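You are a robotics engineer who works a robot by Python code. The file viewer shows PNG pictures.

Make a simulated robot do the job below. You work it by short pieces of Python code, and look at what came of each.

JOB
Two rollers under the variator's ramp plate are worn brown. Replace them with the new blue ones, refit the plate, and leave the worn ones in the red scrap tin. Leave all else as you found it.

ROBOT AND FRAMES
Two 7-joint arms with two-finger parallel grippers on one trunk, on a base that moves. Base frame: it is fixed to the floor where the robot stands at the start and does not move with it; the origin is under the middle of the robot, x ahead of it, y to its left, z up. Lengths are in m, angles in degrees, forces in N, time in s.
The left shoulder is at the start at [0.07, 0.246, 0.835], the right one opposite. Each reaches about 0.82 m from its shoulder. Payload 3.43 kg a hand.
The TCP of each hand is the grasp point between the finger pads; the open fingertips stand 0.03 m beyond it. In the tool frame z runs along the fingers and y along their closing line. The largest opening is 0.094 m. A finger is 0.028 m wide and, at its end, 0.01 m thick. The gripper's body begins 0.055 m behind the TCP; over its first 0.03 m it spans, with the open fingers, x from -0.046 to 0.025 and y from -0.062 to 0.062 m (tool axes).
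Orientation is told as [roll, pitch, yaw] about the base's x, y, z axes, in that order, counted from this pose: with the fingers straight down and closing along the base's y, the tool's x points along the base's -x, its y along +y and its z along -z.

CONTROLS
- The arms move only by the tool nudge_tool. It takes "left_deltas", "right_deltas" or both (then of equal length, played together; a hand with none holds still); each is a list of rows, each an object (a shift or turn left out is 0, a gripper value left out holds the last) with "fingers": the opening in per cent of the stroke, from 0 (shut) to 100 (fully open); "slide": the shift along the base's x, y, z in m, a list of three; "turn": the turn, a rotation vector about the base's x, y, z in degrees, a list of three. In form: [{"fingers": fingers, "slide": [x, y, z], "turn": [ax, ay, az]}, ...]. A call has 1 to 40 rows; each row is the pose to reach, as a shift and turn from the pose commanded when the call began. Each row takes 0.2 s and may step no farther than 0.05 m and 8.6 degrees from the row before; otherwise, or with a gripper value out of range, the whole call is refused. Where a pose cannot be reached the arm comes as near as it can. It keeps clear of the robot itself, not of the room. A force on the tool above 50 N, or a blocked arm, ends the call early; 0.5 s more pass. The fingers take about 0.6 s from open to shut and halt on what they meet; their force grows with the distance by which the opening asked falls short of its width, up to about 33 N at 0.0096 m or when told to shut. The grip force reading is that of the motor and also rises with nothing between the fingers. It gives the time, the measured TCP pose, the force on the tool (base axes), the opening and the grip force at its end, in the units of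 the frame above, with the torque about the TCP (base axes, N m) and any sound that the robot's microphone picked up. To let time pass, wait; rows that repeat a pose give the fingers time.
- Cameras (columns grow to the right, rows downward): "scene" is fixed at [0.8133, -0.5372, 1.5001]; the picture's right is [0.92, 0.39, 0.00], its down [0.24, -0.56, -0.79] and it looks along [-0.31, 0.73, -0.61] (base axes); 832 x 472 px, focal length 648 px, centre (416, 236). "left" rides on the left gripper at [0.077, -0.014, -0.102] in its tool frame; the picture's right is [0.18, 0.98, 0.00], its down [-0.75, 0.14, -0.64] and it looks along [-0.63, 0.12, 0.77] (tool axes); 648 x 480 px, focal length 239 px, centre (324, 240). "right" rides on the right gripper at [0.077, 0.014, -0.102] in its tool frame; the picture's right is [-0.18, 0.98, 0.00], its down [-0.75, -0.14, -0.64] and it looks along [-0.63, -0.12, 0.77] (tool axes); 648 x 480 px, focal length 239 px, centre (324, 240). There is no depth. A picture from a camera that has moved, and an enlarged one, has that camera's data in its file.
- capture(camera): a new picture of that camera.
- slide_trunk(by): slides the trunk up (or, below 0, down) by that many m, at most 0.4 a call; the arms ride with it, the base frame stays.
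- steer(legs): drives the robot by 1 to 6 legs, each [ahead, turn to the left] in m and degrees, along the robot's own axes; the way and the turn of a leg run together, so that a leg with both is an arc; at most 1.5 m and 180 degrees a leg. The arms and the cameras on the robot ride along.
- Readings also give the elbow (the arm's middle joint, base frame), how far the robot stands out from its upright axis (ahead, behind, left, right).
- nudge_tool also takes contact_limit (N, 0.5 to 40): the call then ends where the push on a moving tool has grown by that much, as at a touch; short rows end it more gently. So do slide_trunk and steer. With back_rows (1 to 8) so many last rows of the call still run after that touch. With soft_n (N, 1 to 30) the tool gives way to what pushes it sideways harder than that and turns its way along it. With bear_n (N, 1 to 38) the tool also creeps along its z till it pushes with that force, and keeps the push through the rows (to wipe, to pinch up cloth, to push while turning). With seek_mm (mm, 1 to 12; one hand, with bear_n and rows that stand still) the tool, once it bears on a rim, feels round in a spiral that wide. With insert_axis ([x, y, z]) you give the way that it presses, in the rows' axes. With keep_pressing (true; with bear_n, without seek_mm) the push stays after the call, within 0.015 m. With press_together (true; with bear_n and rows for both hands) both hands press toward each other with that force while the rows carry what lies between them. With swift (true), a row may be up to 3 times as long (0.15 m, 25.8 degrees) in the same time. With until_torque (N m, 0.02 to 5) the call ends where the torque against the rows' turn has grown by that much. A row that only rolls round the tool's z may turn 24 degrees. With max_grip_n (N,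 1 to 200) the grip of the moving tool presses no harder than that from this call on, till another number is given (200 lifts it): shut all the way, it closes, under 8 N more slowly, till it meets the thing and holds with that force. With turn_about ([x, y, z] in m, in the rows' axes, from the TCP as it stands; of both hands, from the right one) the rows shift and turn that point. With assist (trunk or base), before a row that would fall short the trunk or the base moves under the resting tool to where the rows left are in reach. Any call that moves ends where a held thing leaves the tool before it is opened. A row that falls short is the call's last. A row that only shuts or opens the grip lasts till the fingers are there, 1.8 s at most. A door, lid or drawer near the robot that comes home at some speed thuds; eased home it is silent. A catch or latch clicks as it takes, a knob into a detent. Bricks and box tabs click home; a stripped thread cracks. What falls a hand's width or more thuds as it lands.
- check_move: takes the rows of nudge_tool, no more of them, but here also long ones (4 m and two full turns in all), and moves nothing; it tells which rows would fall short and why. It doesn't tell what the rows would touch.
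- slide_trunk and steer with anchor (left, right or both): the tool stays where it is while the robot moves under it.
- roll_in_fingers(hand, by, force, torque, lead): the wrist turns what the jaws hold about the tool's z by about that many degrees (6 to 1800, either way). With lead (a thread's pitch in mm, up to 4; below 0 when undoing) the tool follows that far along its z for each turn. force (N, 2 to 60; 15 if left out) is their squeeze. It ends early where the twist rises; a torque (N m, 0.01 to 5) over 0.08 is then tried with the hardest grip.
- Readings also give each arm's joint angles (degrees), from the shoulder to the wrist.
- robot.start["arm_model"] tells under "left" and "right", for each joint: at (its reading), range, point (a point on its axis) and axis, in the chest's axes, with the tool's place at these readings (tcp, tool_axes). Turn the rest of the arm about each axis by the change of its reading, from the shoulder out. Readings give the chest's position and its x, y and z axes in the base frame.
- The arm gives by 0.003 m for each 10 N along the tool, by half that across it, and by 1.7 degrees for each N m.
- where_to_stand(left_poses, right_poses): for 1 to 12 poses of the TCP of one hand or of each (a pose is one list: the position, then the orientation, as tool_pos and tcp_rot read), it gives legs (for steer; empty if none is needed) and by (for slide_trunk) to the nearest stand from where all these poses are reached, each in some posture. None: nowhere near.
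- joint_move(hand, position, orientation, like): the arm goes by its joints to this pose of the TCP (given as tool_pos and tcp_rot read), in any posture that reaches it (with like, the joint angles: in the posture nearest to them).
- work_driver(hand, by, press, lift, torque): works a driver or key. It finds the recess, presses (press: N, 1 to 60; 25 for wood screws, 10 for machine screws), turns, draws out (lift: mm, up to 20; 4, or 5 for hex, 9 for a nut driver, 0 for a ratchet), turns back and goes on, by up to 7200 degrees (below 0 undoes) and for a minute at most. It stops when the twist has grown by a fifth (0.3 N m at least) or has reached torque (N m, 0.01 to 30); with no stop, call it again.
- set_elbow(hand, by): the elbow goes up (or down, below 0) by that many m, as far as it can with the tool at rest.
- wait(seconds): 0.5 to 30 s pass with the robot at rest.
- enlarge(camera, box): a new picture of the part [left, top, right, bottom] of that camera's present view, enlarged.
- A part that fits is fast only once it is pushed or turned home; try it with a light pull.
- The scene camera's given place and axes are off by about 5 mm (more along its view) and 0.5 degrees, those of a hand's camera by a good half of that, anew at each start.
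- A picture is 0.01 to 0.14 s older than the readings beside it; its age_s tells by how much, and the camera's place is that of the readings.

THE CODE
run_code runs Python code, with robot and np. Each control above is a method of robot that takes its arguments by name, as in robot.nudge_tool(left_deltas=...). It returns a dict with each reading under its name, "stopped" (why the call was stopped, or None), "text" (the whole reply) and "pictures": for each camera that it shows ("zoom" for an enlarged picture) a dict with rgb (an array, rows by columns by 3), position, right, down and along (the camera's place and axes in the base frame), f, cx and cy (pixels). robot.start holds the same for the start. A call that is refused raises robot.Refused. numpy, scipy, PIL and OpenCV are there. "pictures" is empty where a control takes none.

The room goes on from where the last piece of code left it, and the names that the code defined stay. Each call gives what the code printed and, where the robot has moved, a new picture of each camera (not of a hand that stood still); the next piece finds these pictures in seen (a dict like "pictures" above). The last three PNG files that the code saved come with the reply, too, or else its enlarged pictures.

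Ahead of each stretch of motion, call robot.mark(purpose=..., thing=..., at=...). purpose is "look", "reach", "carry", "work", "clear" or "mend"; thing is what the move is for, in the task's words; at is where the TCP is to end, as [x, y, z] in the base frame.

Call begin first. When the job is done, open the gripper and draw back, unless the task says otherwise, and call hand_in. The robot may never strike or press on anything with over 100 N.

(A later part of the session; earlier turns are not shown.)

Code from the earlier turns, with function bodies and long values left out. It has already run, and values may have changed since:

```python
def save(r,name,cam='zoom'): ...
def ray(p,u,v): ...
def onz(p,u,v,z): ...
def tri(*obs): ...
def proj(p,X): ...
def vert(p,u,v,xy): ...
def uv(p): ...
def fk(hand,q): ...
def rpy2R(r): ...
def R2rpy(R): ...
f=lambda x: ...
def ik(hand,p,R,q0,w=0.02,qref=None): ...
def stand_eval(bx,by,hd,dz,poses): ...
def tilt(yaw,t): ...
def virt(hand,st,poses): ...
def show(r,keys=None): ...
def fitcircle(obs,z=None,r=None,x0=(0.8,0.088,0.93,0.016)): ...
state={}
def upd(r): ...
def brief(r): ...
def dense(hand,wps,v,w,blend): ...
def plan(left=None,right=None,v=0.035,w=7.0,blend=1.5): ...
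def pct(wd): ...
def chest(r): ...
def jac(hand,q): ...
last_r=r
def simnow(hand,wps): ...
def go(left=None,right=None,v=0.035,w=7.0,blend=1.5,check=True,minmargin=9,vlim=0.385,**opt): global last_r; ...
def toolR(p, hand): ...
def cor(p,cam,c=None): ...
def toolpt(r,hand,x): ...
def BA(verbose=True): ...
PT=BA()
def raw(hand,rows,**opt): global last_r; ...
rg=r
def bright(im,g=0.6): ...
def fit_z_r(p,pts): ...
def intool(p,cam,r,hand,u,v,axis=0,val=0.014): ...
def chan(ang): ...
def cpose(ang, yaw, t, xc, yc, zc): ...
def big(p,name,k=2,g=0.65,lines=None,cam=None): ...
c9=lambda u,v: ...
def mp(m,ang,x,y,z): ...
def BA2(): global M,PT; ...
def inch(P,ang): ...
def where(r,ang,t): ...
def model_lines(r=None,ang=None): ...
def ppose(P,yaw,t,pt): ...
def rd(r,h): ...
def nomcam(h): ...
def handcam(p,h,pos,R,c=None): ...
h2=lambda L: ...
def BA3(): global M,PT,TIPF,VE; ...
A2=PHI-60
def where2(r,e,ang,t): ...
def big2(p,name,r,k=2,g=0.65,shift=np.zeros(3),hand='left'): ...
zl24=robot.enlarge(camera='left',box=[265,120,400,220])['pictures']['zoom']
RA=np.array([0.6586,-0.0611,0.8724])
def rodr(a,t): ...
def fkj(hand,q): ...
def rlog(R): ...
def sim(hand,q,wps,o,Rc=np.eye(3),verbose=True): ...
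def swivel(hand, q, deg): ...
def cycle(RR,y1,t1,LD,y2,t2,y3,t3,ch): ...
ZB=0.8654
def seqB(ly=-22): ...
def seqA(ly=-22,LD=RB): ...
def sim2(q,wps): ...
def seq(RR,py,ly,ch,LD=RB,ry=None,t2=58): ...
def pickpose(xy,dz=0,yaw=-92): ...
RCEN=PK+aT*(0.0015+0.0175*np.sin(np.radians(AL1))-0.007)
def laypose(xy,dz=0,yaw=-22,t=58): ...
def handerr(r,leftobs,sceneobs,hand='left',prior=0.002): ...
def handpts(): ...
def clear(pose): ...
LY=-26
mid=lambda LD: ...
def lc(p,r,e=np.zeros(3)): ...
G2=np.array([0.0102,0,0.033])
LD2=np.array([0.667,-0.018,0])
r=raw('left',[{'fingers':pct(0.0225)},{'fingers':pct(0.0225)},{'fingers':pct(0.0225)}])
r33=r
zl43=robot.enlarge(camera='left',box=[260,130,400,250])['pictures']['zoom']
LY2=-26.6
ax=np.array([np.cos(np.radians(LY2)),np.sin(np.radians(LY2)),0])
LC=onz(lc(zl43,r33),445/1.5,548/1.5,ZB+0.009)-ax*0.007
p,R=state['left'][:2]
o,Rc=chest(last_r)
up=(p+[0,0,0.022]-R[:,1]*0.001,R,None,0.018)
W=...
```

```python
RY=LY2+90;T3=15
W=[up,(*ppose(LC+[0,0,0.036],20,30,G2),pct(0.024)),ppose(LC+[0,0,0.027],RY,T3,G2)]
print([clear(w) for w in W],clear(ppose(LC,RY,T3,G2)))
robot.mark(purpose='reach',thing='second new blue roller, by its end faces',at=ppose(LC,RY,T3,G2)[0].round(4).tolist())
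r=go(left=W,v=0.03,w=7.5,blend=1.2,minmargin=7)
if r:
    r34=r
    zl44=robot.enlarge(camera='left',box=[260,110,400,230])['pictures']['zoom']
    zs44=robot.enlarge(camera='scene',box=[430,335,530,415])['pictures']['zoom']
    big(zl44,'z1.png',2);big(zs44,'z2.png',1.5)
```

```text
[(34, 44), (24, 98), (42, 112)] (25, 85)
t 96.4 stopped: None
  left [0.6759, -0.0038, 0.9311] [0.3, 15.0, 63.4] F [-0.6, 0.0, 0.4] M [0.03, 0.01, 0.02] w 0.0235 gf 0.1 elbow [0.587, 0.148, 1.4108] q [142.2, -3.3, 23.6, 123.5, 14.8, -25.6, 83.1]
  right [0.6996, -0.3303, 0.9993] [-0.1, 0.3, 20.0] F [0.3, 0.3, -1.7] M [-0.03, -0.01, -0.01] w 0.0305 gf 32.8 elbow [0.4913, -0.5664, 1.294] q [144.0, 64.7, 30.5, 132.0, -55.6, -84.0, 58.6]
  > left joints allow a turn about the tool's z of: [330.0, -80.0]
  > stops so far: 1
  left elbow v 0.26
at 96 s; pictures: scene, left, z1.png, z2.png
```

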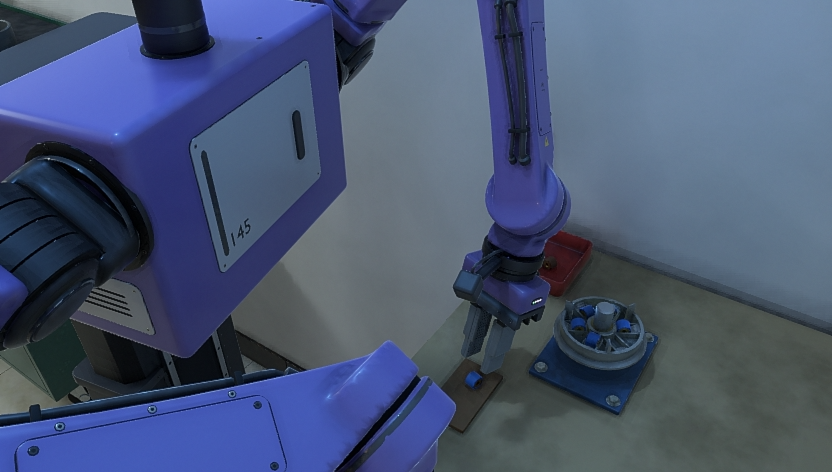

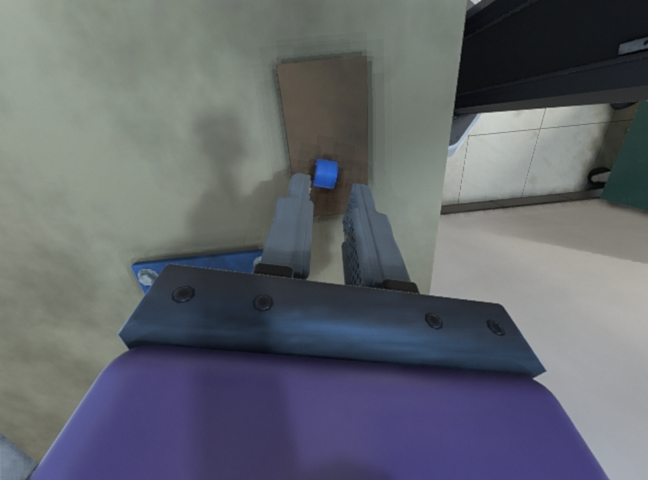

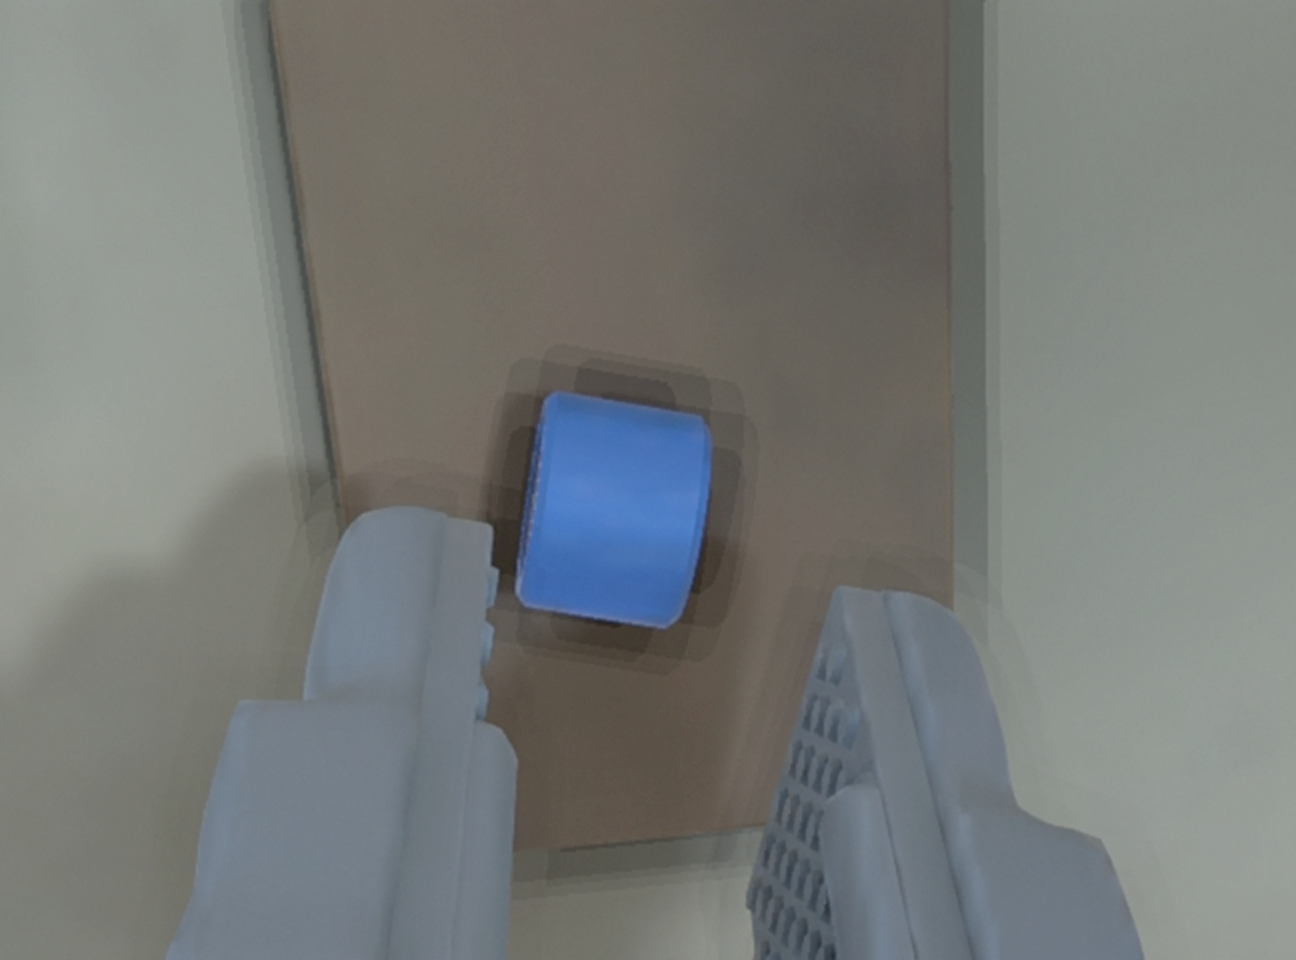

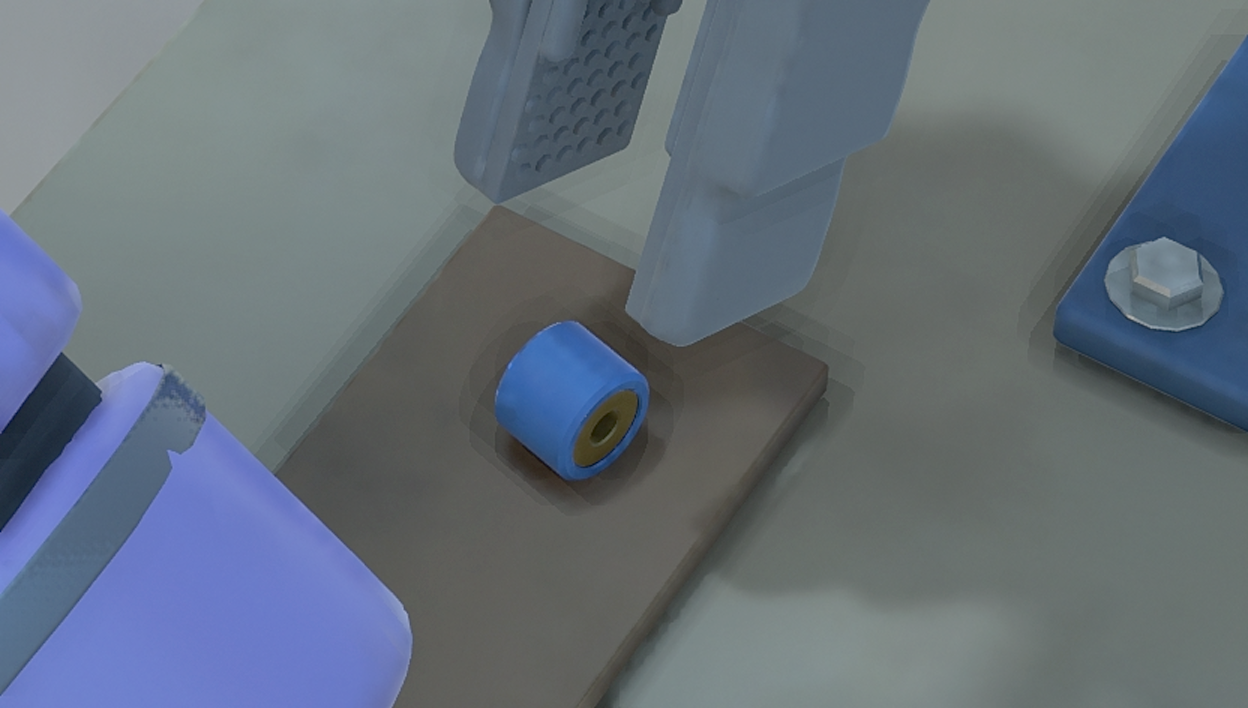

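```python
LC=onz(cor(zs44,'scene'),604/1.5,429/1.5,ZB+0.009)-ax*0.007;print(LC)
e=handerr(r34,[(zl44,LC,613/2,510/2)],[(zs44,1,1,498/1.5,203/1.5),(zs44,-1,1,628/1.5,147/1.5)])
q=lc(zl44,r34,e)
P=[onz(q,u/2,v/2,ZB+0.009) for u,v in ((555,391),(700,415),(524,608),(668,628))]
axd=(P[1]-P[0]+P[3]-P[2]);axang=np.degrees(np.arctan2(axd[1],axd[0]));print('axis',axang,np.mean(P,axis=0))
d=ppose(np.mean(P,axis=0),RY,T3,G2)[0]-(np.array(r34['left_tool_pos'])+e);print(d)
rows=[{'slide':[d[0]*min(1,2*s),d[1]*min(1,2*s),d[2]*s]} for s in (0.15,0.35,0.55,0.75,0.9,1.0)]
if abs(((axang-LY2+90)%180)-90)<6 and np.abs(d[:2]).max()<0.004:
    r=raw('left',rows,contact_limit=4)
    if not r['stopped']:
        r=raw('left',[{'fingers':0},{'fingers':0}],max_grip_n=200)
    r35=r
    zl45=robot.enlarge(camera='left',box=[265,120,400,220])['pictures']['zoom']
    zs45=robot.enlarge(camera='scene',box=[430,335,530,415])['pictures']['zoom']
    big(zl45,'z1.png',1.5);big(zs45,'z2.png',1.5)
```

```text
[ 0.66997445 -0.02084504  0.8744    ]
hand err mm [ 1.2  0.2 -1.7] res [ 0.4 -0.1 -0.9  0.2 -0.  -0.5]
axis 154.66945897960989 [ 0.67028879 -0.0206289   0.8744    ]
[ 0.00144682 -0.00061018 -0.02577777]
t 98.1 stopped: None
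  left [0.6789, -0.004, 0.9052] [0.3, 15.0, 63.4] F [0.6, -0.4, 0.7] M [0.0, 0.01, -0.02] w 0.0235 gf 0.1 elbow [0.6044, 0.1442, 1.3931] q [137.4, -4.5, 22.8, 121.6, 14.0, -22.2, 81.2]
  right [0.6998, -0.33, 0.9994] [-0.1, 0.3, 20.0] F [0.6, -1.1, -1.1] M [-0.01, 0.0, 0.0] w 0.0305 gf 32.9 elbow [0.4913, -0.5664, 1.294] q [144.0, 64.8, 30.5, 132.0, -55.6, -84.0, 58.6]
  > left joints allow a turn about the tool's z of: [330.0, -80.0]
  > stops so far: 1
t 98.8 stopped: None
  left [0.6789, -0.0043, 0.9057] [0.3, 15.0, 63.4] F [-0.1, 0.3, 0.8] M [-0.03, 0.0, -0.03] w 0.0127 gf 33.5 elbow [0.6018, 0.1431, 1.3942] q [137.4, -4.4, 22.8, 121.7, 13.9, -22.2, 81.1]
  right [0.6997, -0.3301, 0.9994] [-0.1, 0.3, 20.0] F [-0.1, 0.6, -1.2] M [0.0, 0.0, 0.03] w 0.0305 gf 33.1 elbow [0.4913, -0.5664, 1.294] q [144.0, 64.8, 30.5, 132.0, -55.6, -84.0, 58.6]
  > left joints allow a turn about the tool's z of: [330.0, -80.0]
  > stops so far: 1
at 99 s; pictures: scene, left, z1.png, z2.png
```

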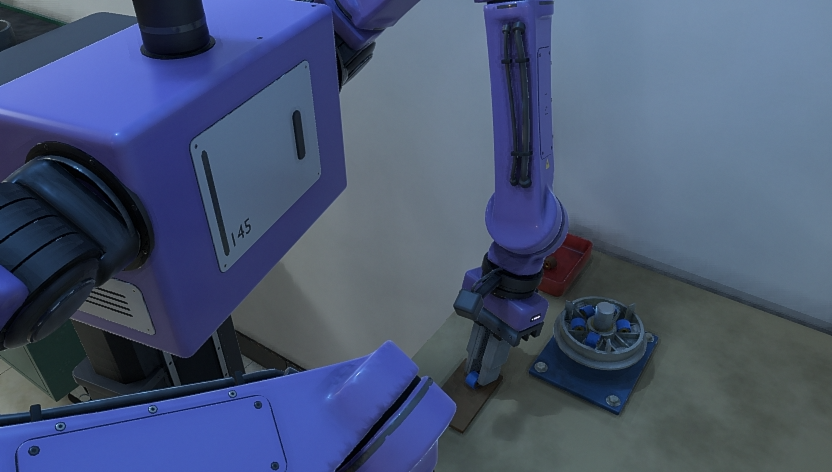

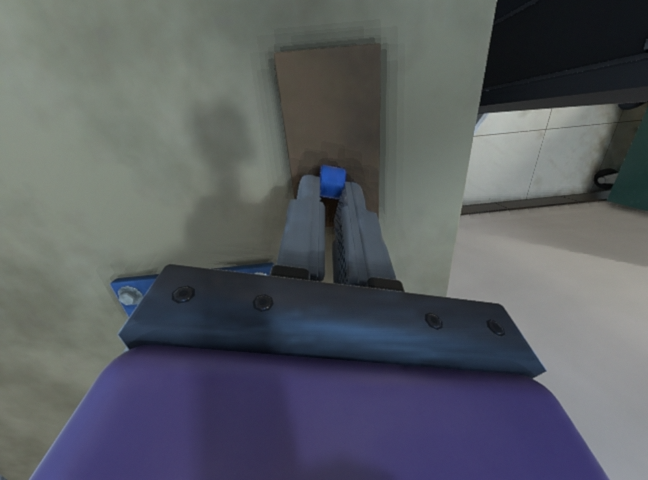

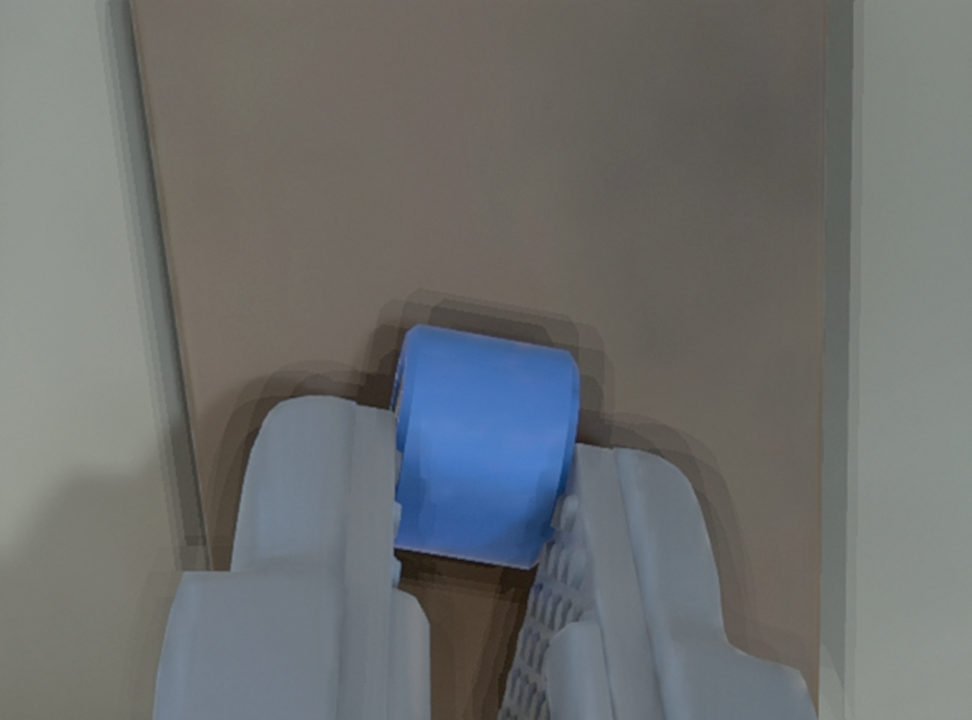

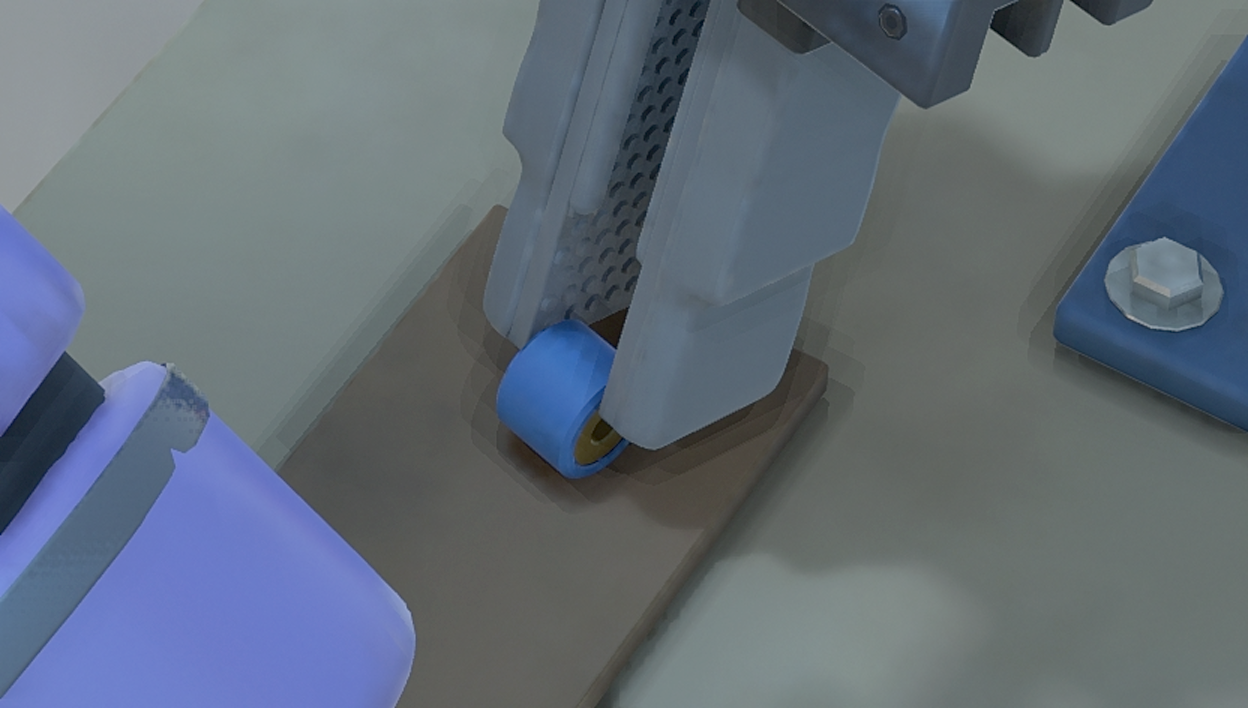

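```python
def rolltool(p,pts,z=0.033):
    q=handcam(p,'left',np.zeros(3),np.eye(3));return np.mean([onz(q,u,v,z) for u,v in pts],axis=0)
print('new',rolltool(zl45,[(420/1.5,324/1.5),(570/1.5,350/1.5),(393/1.5,547/1.5),(530/1.5,568/1.5)]),'worn',rolltool(zl24,[(418/1.5,311/1.5),(575/1.5,335/1.5),(395/1.5,537/1.5),(540/1.5,555/1.5)]))
p,R=state['left'][:2]
hv=cpose(A2,A2,-18,23.3,0,30)
W=[(p+[0.002,0.002,0.05],R),ppose([0.75,0.015,0.97],5,0,G2),(hv[0]+[0,-0.008,0.025],tilt(A2+3,-17)),(*hv,None,0.015)]
simnow('left',W+[cpose(A2,A2,-18,23.3,0,1)]);print([clear(w) for w in W])
```

```text
new [0.00996198 0.00031799 0.033     ] worn [0.01112947 0.00039454 0.033     ]
   [ 0.681 -0.002  0.956] [ 0. 15. 63.] q [147.  -2.  24. 124.  16. -31.  85.] elbow [0.57 0.15 1.43] vmax 0.263 margin 19 q6min 25
   [0.76  0.016 1.003] [0. 0. 5.] q [148.  -2.  26. 111.  -7. -47.  56.] elbow [0.57 0.16 1.43] vmax 0.264 margin 20 q6min 33
   [0.821 0.063 1.002] [ -0. -17. -38.] q [143.  18.  24. 113. -36. -32.  15.] elbow [0.58 0.25 1.41] vmax 0.362 margin 22 q6min 32
   [0.821 0.071 0.977] [  0. -18. -41.] q [140.  19.  23. 113. -40. -28.  11.] elbow [0.59 0.26 1.39] vmax 0.371 margin 29 q6min 28
   [0.821 0.071 0.948] [  0. -18. -41.] q [136.  16.  21. 112. -43. -23.  12.] elbow [0.6  0.25 1.38] vmax 0.367 margin 31 q6min 23
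[(63, 137), (108, 199), (97, 188), (71, 162)]
at 99 s; pictures: none, as the robot has not moved
```

```python
robot.mark(purpose='carry',thing='second new blue roller',at=cpose(A2,A2,-18,23.3,0,1.5)[0].round(4).tolist())
r=go(left=W,v=0.03,w=7.5,blend=1.3,minmargin=12)
if r:
    r36=r;where(r,A2,-18)
    zl46=robot.enlarge(camera='left',box=[275,120,383,200])['pictures']['zoom']
    zl46b=robot.enlarge(camera='left',box=[200,0,470,200])['pictures']['zoom']
    zs46=robot.enlarge(camera='scene',box=[550,275,660,360])['pictures']['zoom']
    big2(zl46,'z1.png',r);big2(zl46b,'z2.png',r);big(zs46,'z3.png',1.5,lines=model_lines(r),cam='scene')
```

```text
t 103.1 stopped: None
  left [0.8202, 0.0709, 0.9753] [-0.3, -18.0, -41.2] F [-1.1, 0.3, -0.9] M [-0.01, 0.04, -0.01] w 0.0127 gf 33.4 elbow [0.5891, 0.2654, 1.3918] q [139.3, 19.6, 23.2, 113.1, -41.5, -28.1, 12.0]
  right [0.6997, -0.3298, 0.9995] [-0.1, 0.3, 20.0] F [-0.8, 1.0, -0.7] M [0.01, -0.01, 0.02] w 0.0305 gf 32.7 elbow [0.492, -0.5707, 1.2972] q [144.1, 64.8, 30.5, 132.0, -55.4, -84.1, 58.6]
  > left joints allow a turn about the tool's z of: [210.0, -240.0]
  > stops so far: 1
  left elbow v 0.376
  corners [[23.0, -7.1, 28.0], [23.0, 5.6, 28.0]]
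at 103 s; pictures: scene, left, z1.png, z2.png, z3.png
```

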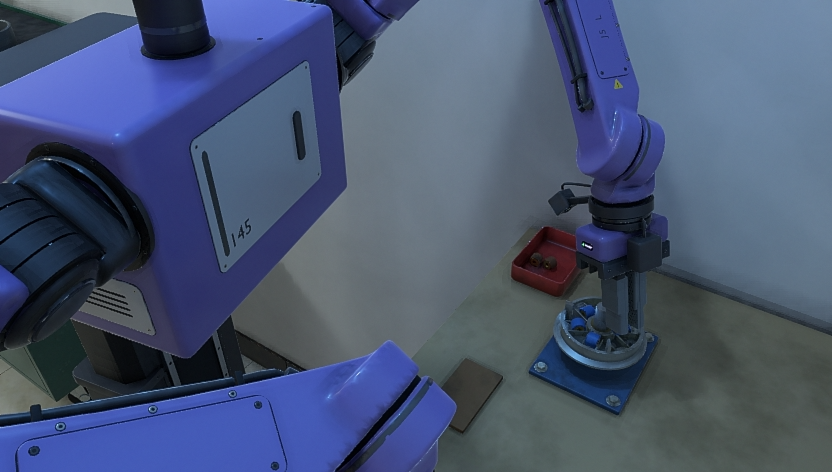

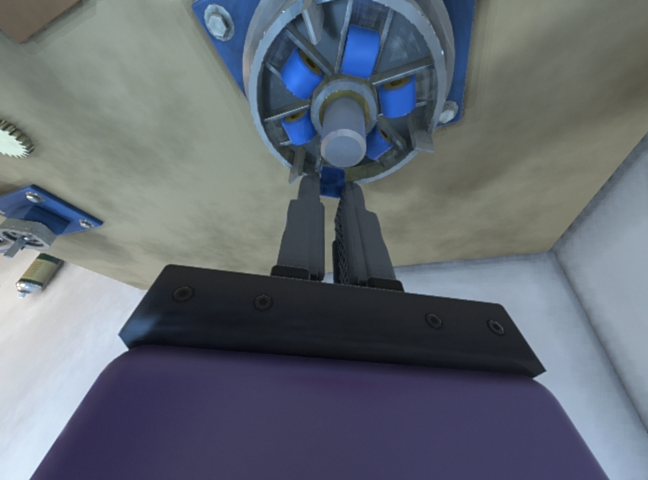

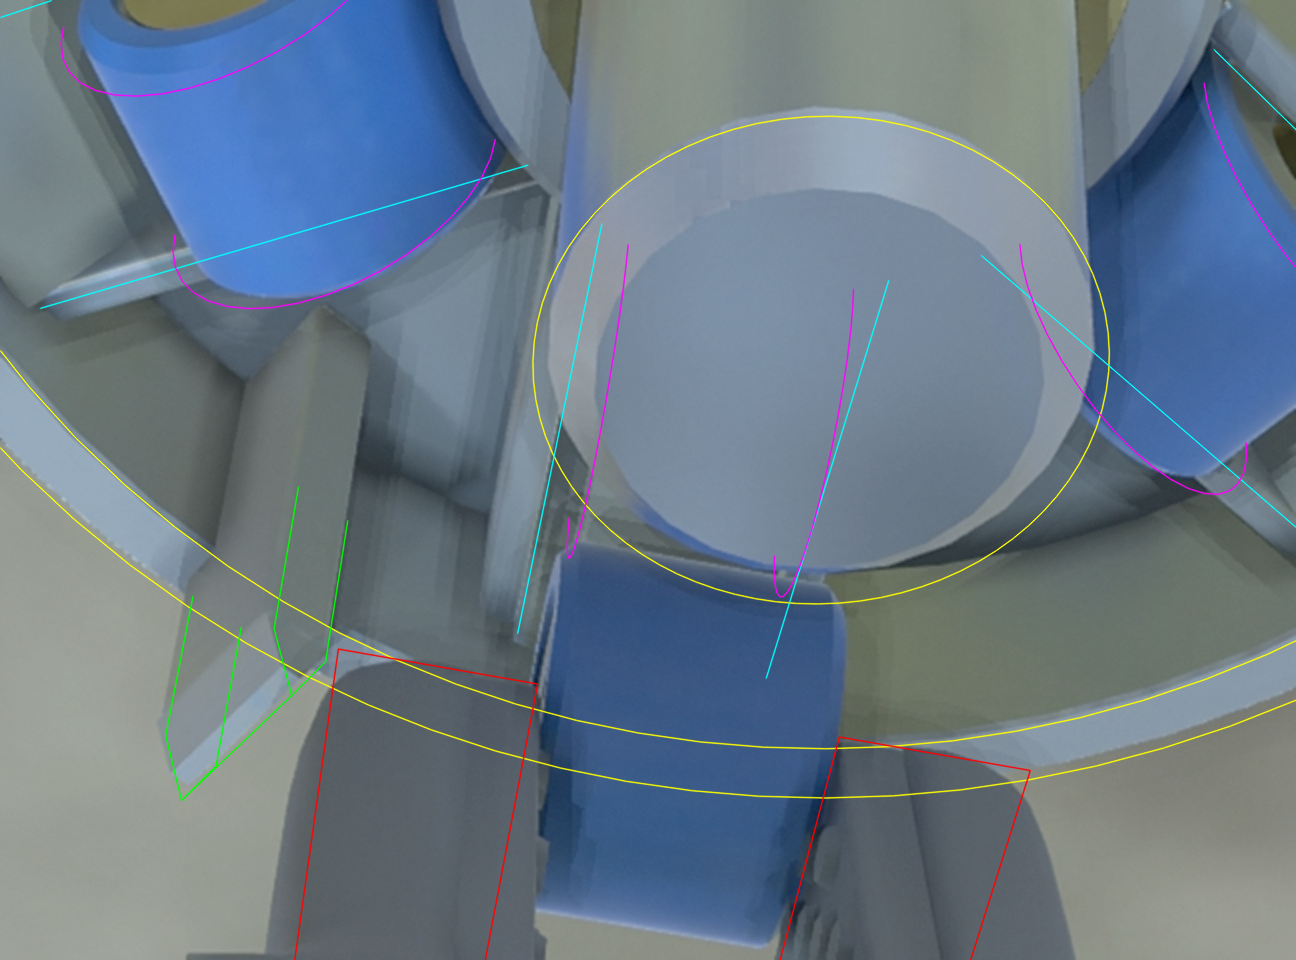

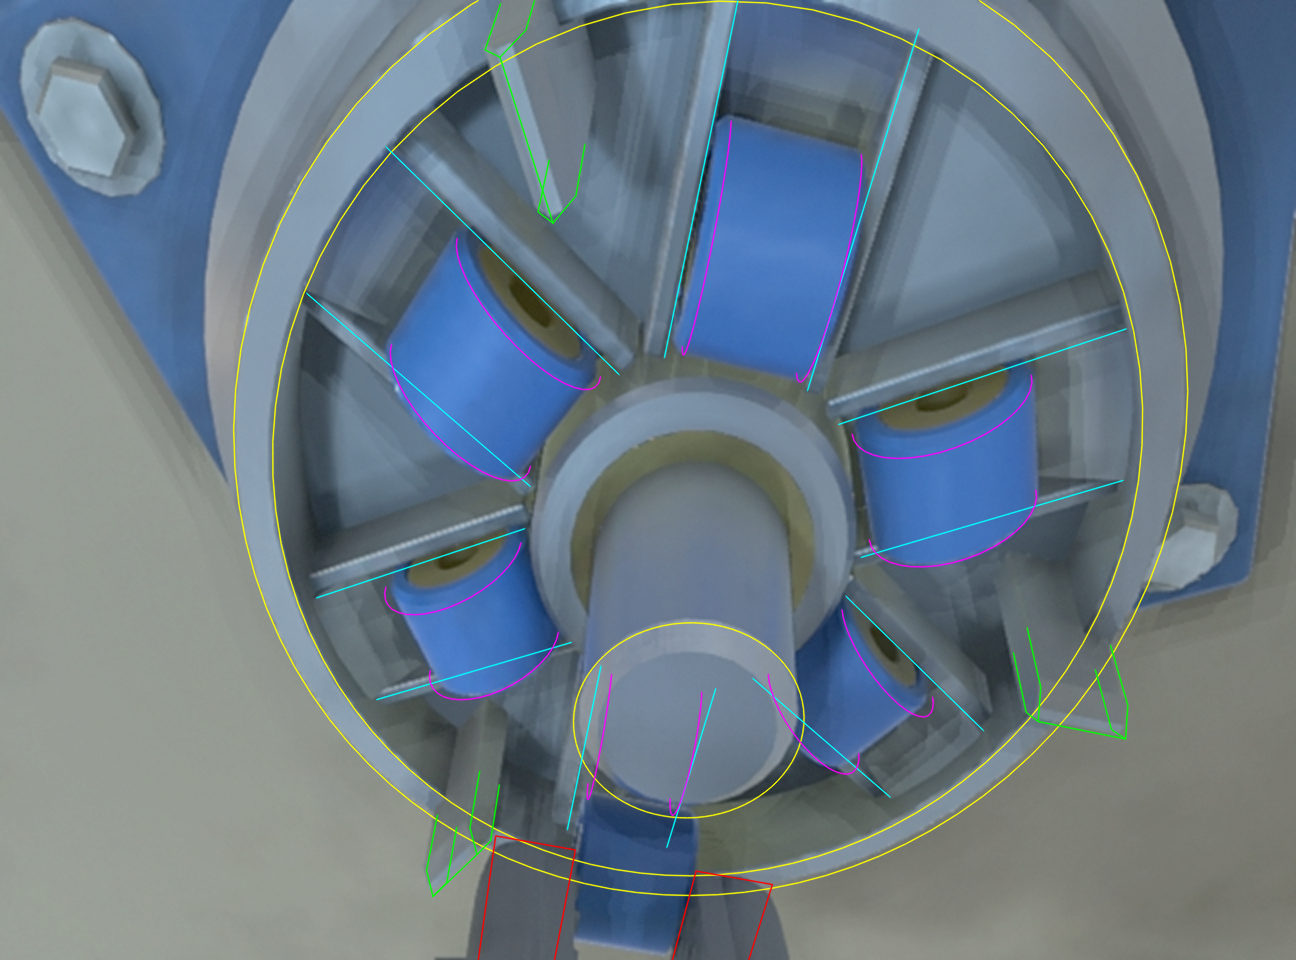

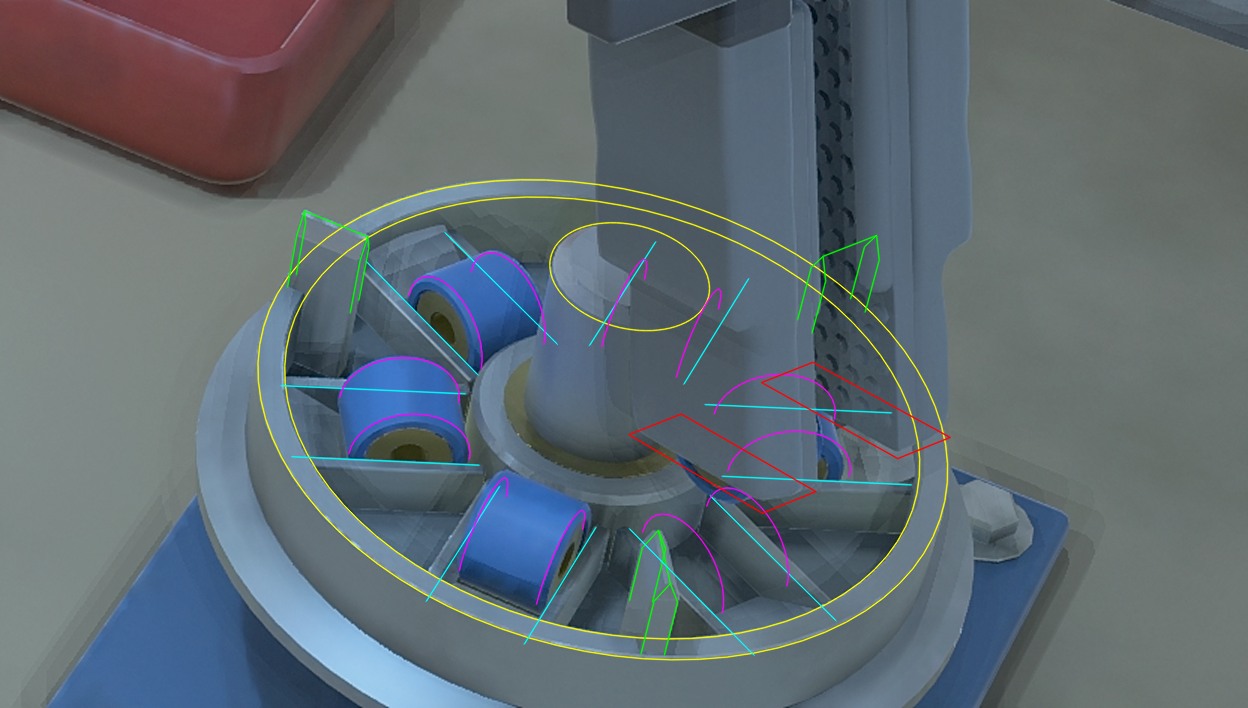

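```python
e=handerr(r36,[(zl46,PT['shaft'],819/2,380/2),(zl46,mp(M,270,M['ri'],0,M['zt']),299/2,678/2),(zl46,mp(M,270,M['ro'],0,M['zt']),187/2,785/2),
 (zl46b,mp(M,150,M['ri'],0,M['zt']),550/2,215/2),(zl46b,mp(M,150,M['ro'],0,M['zt']),498/2,53/2),(zl46b,mp(M,30,M['ro'],0,M['zt']),1119/2,735/2),(zl46b,PT['b1'],79/2,124/2)],[])
where2(r36,np.r_[e,0,0,0],A2,-18)
rc=inch(toolpt(r36,'left',[0.0100,0.0,0.033])+e,A2);print('roller centre',rc)
er2,et2=chan(A2)
d=er2*(28.3-rc[0])/1000+et2*(0.0-rc[1])/1000;H=(rc[2]-0.2)/1000;print(d,H)
rows=[{'slide':(d+[0,0,-z]).tolist()} for z in (0.004,0.009,0.014,H-0.010,H-0.007,H-0.004,H-0.0017,H)]
r=raw('left',rows,contact_limit=5);r37=r;where(r,A2,-18)
zl47=robot.enlarge(camera='left',box=[265,120,400,220])['pictures']['zoom']
zs47=robot.enlarge(camera='scene',box=[550,275,660,360])['pictures']['zoom']
big(zl47,'z1.png',2);big(zs47,'z2.png',1.5)
```

```text
hand err mm [0.2 0.1 1. ] res [-0.7  0.4 -1.7  0.4 -1.3  0.1  0.4  0.3  0.1 -0.9  1.4 -1.3  1.2  1.1]
  true corners [[23.1, -6.9, 29.0], [23.1, 5.8, 29.0]] [ -0.3 -18.  -41.2]
roller centre [27.8 -0.5 27.4]
[7.05576046e-04 4.65020851e-05 0.00000000e+00] 0.0272
t 105.1 stopped: None
  left [0.821, 0.0715, 0.9504] [-0.3, -18.0, -41.2] F [-0.6, 1.0, 2.9] M [0.0, 0.0, 0.01] w 0.0127 gf 33.4 elbow [0.605, 0.2529, 1.382] q [135.9, 17.2, 21.7, 112.1, -43.7, -23.5, 11.8]
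  right [0.6996, -0.33, 0.9996] [-0.1, 0.3, 20.0] F [-0.3, 0.0, -1.6] M [0.0, 0.0, -0.01] w 0.0305 gf 33.1 elbow [0.492, -0.5707, 1.2972] q [144.1, 64.8, 30.5, 132.0, -55.4, -84.1, 58.6]
  > left joints allow a turn about the tool's z of: [210.0, -240.0]
  > stops so far: 1
  corners [[23.2, -6.1, 3.1], [23.2, 6.6, 3.1]]
at 105 s; pictures: scene, left, z1.png, z2.png
```

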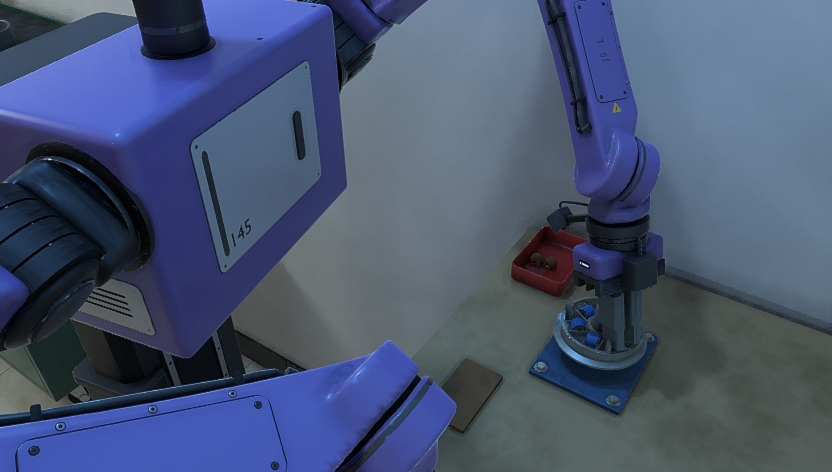

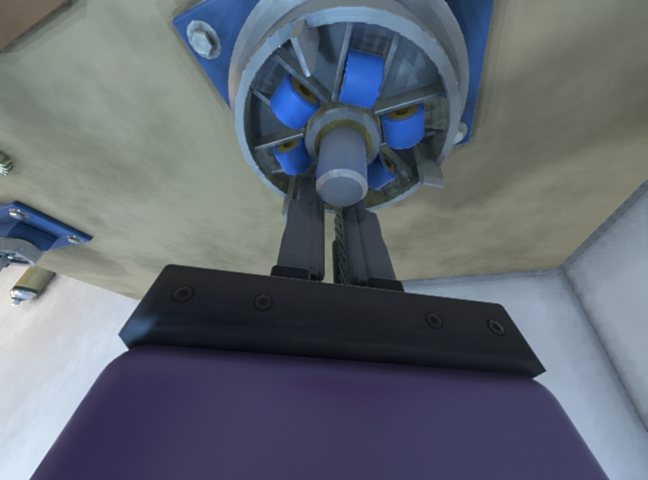

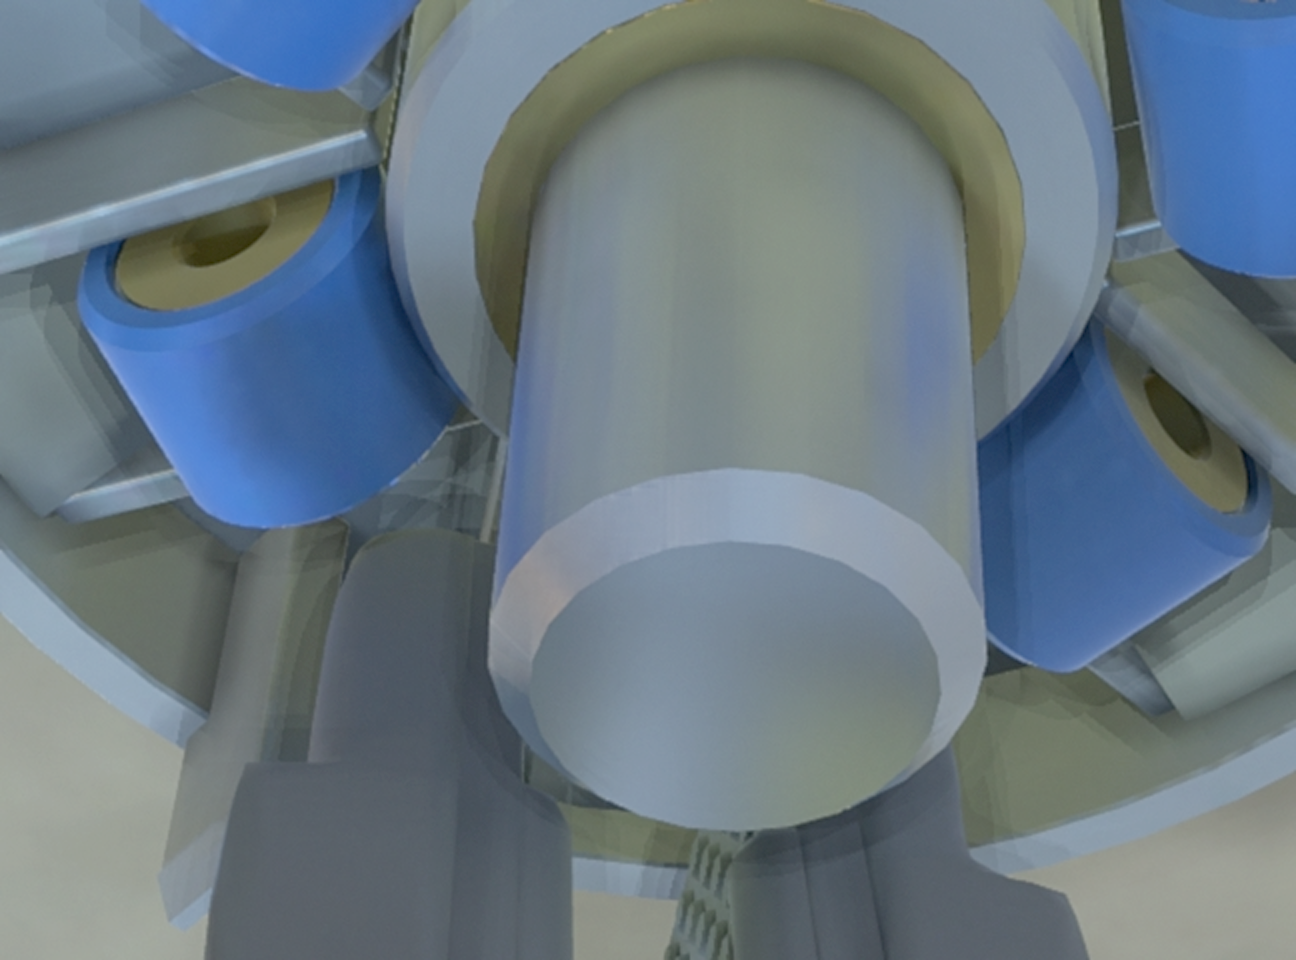

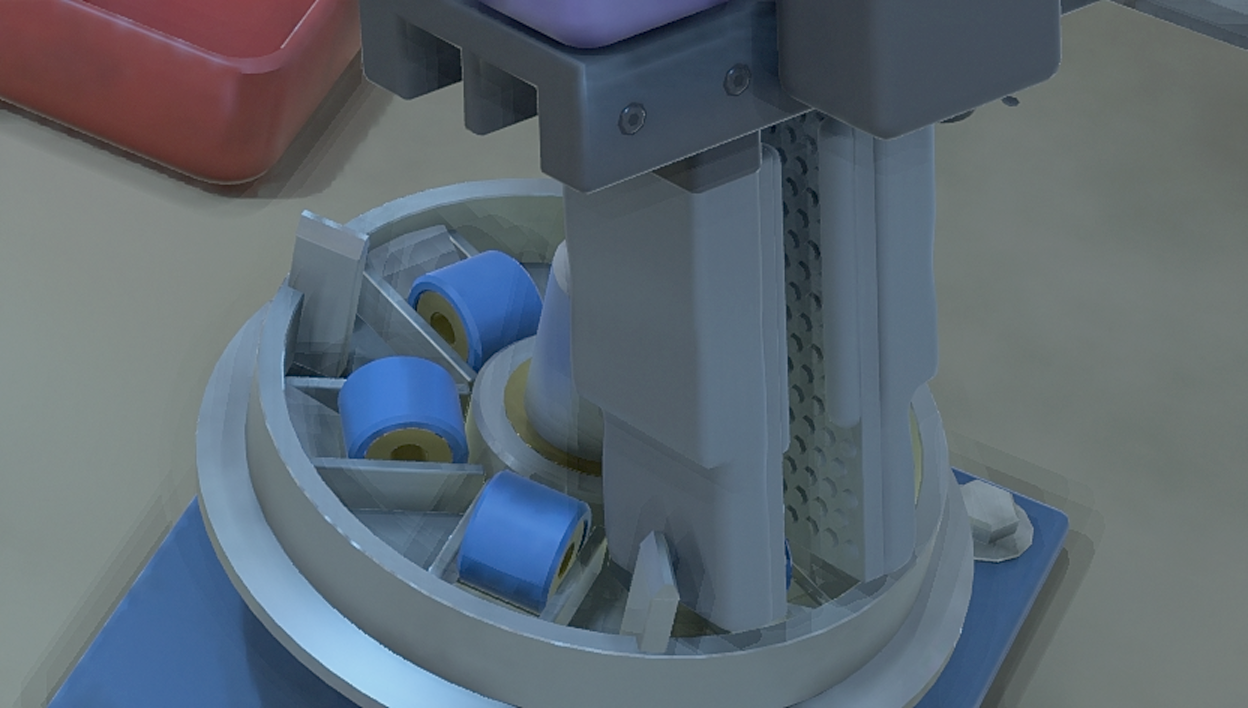

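```python
robot.mark(purpose='clear',thing='second new blue roller, in its channel',at=[0.821,0.072,0.985])
d=et2*0.001
r=raw('left',[{'slide':d.tolist(),'fingers':pct(0.0168)},{'slide':d.tolist(),'fingers':pct(0.0168)}])
r=raw('left',[{'slide':[0,0,z]} for z in (0.003,0.007,0.012,0.017,0.022,0.027,0.032,0.036)],contact_limit=8);r38=r
print(uv(r['left_elbow']))
zl48=robot.enlarge(camera='left',box=[200,0,470,200])['pictures']['zoom']
zs48=robot.enlarge(camera='scene',box=[550,275,660,360])['pictures']['zoom']
big(zl48,'z1.png',1.5);big(zs48,'z2.png',1.5,lines=model_lines(),cam='scene')
```

```text
t 106.0 stopped: None
  left [0.8231, 0.0732, 0.9488] [-0.3, -18.0, -41.2] F [0.4, -0.6, -0.4] M [-0.04, 0.03, 0.01] w 0.0167 gf 0.0 elbow [0.6033, 0.2535, 1.3783] q [135.7, 17.2, 21.5, 112.0, -43.8, -23.4, 11.7]
  right [0.6996, -0.3299, 0.9999] [-0.1, 0.3, 20.0] F [-0.3, 0.8, -2.0] M [0.0, 0.01, 0.01] w 0.0305 gf 32.6 elbow [0.492, -0.5707, 1.2972] q [144.1, 64.8, 30.5, 132.0, -55.4, -84.1, 58.6]
  > left joints allow a turn about the tool's z of: [210.0, -240.0]
  > stops so far: 1
t 108.0 stopped: None
  left [0.8209, 0.0715, 0.9843] [-0.3, -18.0, -41.2] F [0.1, -0.3, -0.2] M [0.0, -0.01, -0.03] w 0.0167 gf 0.0 elbow [0.5871, 0.2692, 1.3962] q [139.8, 20.8, 23.9, 113.1, -41.7, -29.8, 12.7]
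  right [0.6993, -0.3301, 1.0] [-0.1, 0.3, 20.0] F [-0.2, -0.5, -1.7] M [0.0, 0.02, 0.01] w 0.0305 gf 32.7 elbow [0.4892, -0.5702, 1.2946] q [143.9, 64.7, 30.5, 132.0, -55.7, -84.0, 58.6]
  > left joints allow a turn about the tool's z of: [210.0, -230.0]
  > stops so far: 1
[0.523 0.379]
at 108 s; pictures: scene, left, z1.png, z2.png
```

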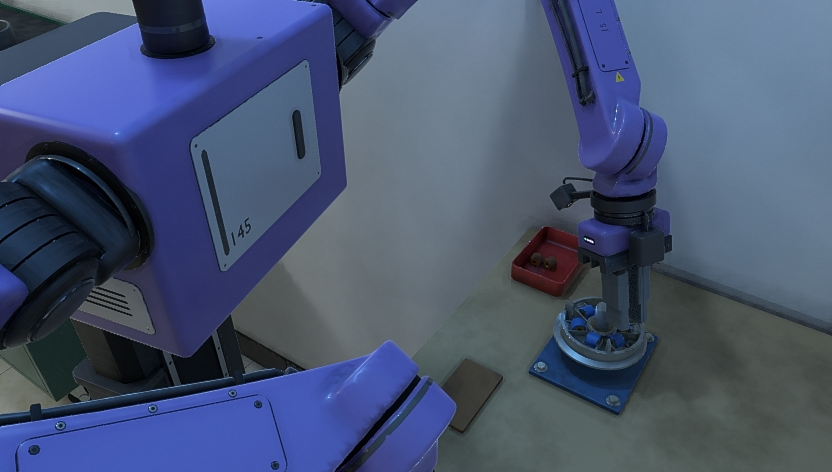

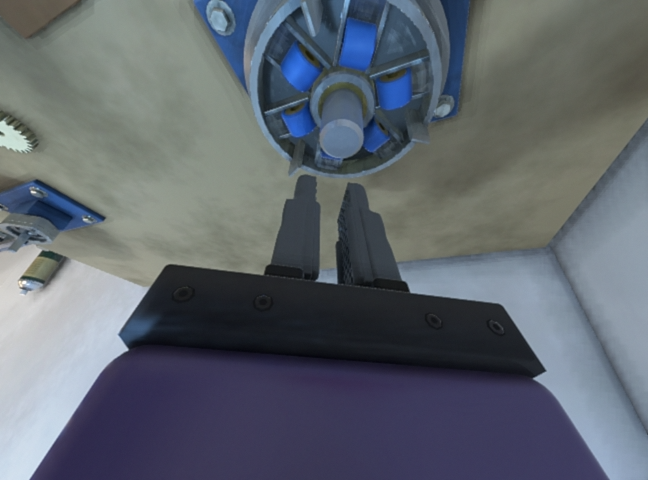

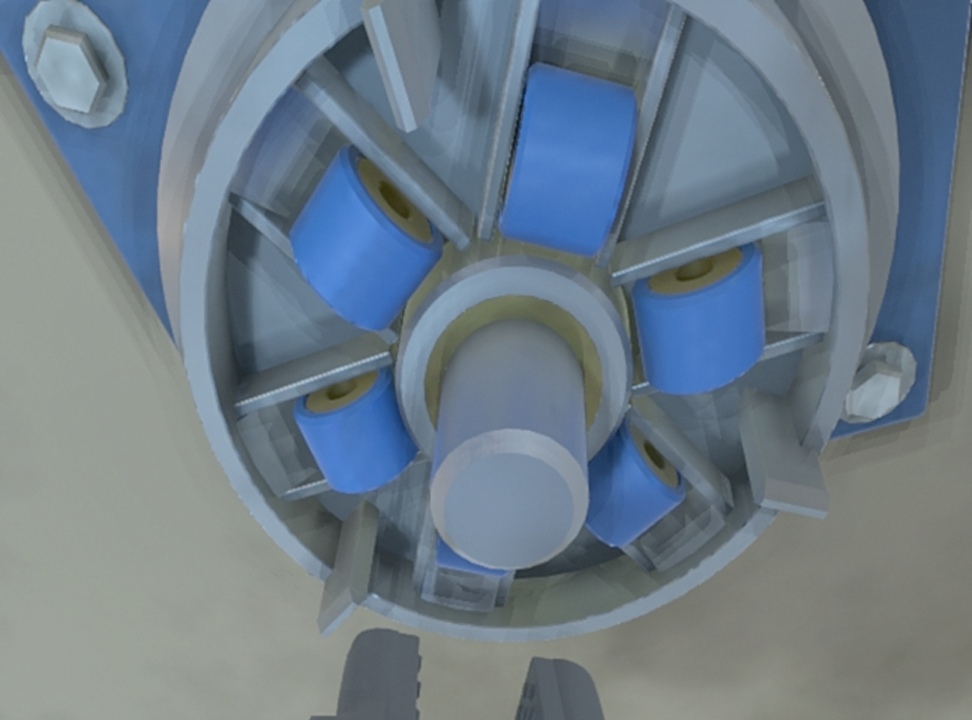

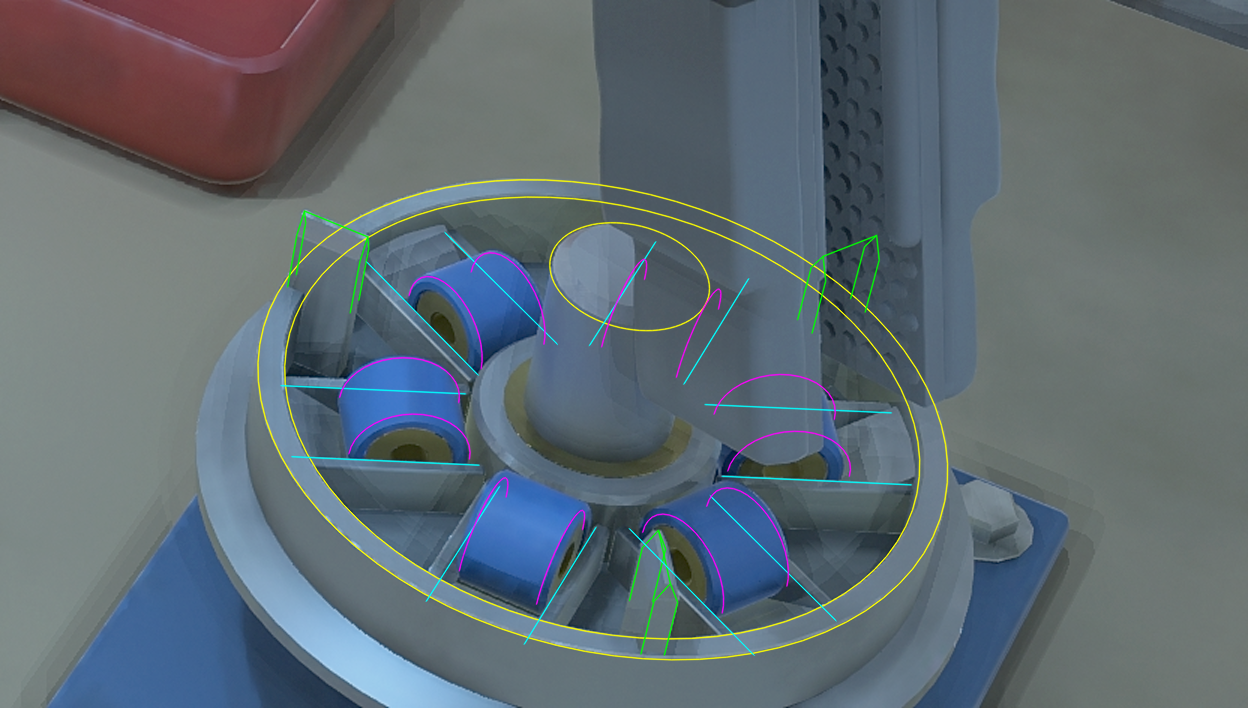

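```python
robot.mark(purpose='clear',thing='variator',at=[0.70,0.235,0.96])
r=upd(robot.set_elbow(hand='left',by=0.035));last_r=r;brief(r);print(uv(r['left_elbow']))
p,R=state['left'][:2]
WL=[(p+[0,0,0.03],R),([0.76,0.15,1.01],tilt(-40,-4)),([0.70,0.232,0.96],tilt(-40,4))]
simnow('left',WL)
WR=[([0.78,-0.08,1.02],tilt(40,0)),([0.7995,0.0889,1.012],rpy2R(rg['right_tcp_rot']) if isinstance(rg,dict) else tilt(46.7,0))]
simnow('right',WR);print(type(rg))
```

```text
t 109.4 stopped: None
  left [0.8207, 0.0712, 0.9856] [-0.2, -18.0, -41.1] F [-0.1, 0.3, 0.0] M [0.01, 0.0, 0.01] w 0.0167 gf 0.0 elbow [0.574, 0.1921, 1.4239] q [145.9, 3.6, 12.9, 113.1, 5.6, -21.9, -28.3]
  right [0.6991, -0.3302, 1.0002] [0.0, 0.3, 20.0] F [-0.9, 0.1, -2.5] M [0.0, 0.0, 0.0] w 0.0305 gf 32.9 elbow [0.4908, -0.5701, 1.2967] q [144.1, 64.8, 30.5, 132.0, -55.4, -84.1, 58.6]
  > stops so far: 1
[0.525 0.301]
   [0.821 0.071 1.016] [ -0. -18. -41.] q [150.   4.  13. 114.   7. -27. -26.] elbow [0.56 0.19 1.44] vmax 0.296 margin 20 q6min 24
   [0.76 0.15 1.01] [ -0.  -4. -40.] q [156.   3.   5. 121.   6. -38. -24.] elbow [0.53 0.19 1.45] vmax 0.295 margin 14 q6min 29
   [0.7   0.232 0.96 ] [  0.   4. -40.] q [153.   5.  -7. 128.  -2. -31. -32.] elbow [0.55 0.21 1.44] vmax 0.31 margin 14 q6min 31
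   [ 0.78 -0.08  1.02] [ 0.  0. 40.] q [120.  14.  59.  98. -39. -78.  51.] elbow [ 0.64 -0.36  1.33] vmax -0.229 margin 13 q6min 74
   [0.8   0.089 1.012] [-0. -0. 47.] q [109. -17.  64.  58. -31. -89.  47.] elbow [ 0.65 -0.2   1.27] vmax -0.072 margin 6 q6min 79
<class 'dict'>
at 109 s; pictures: scene
```

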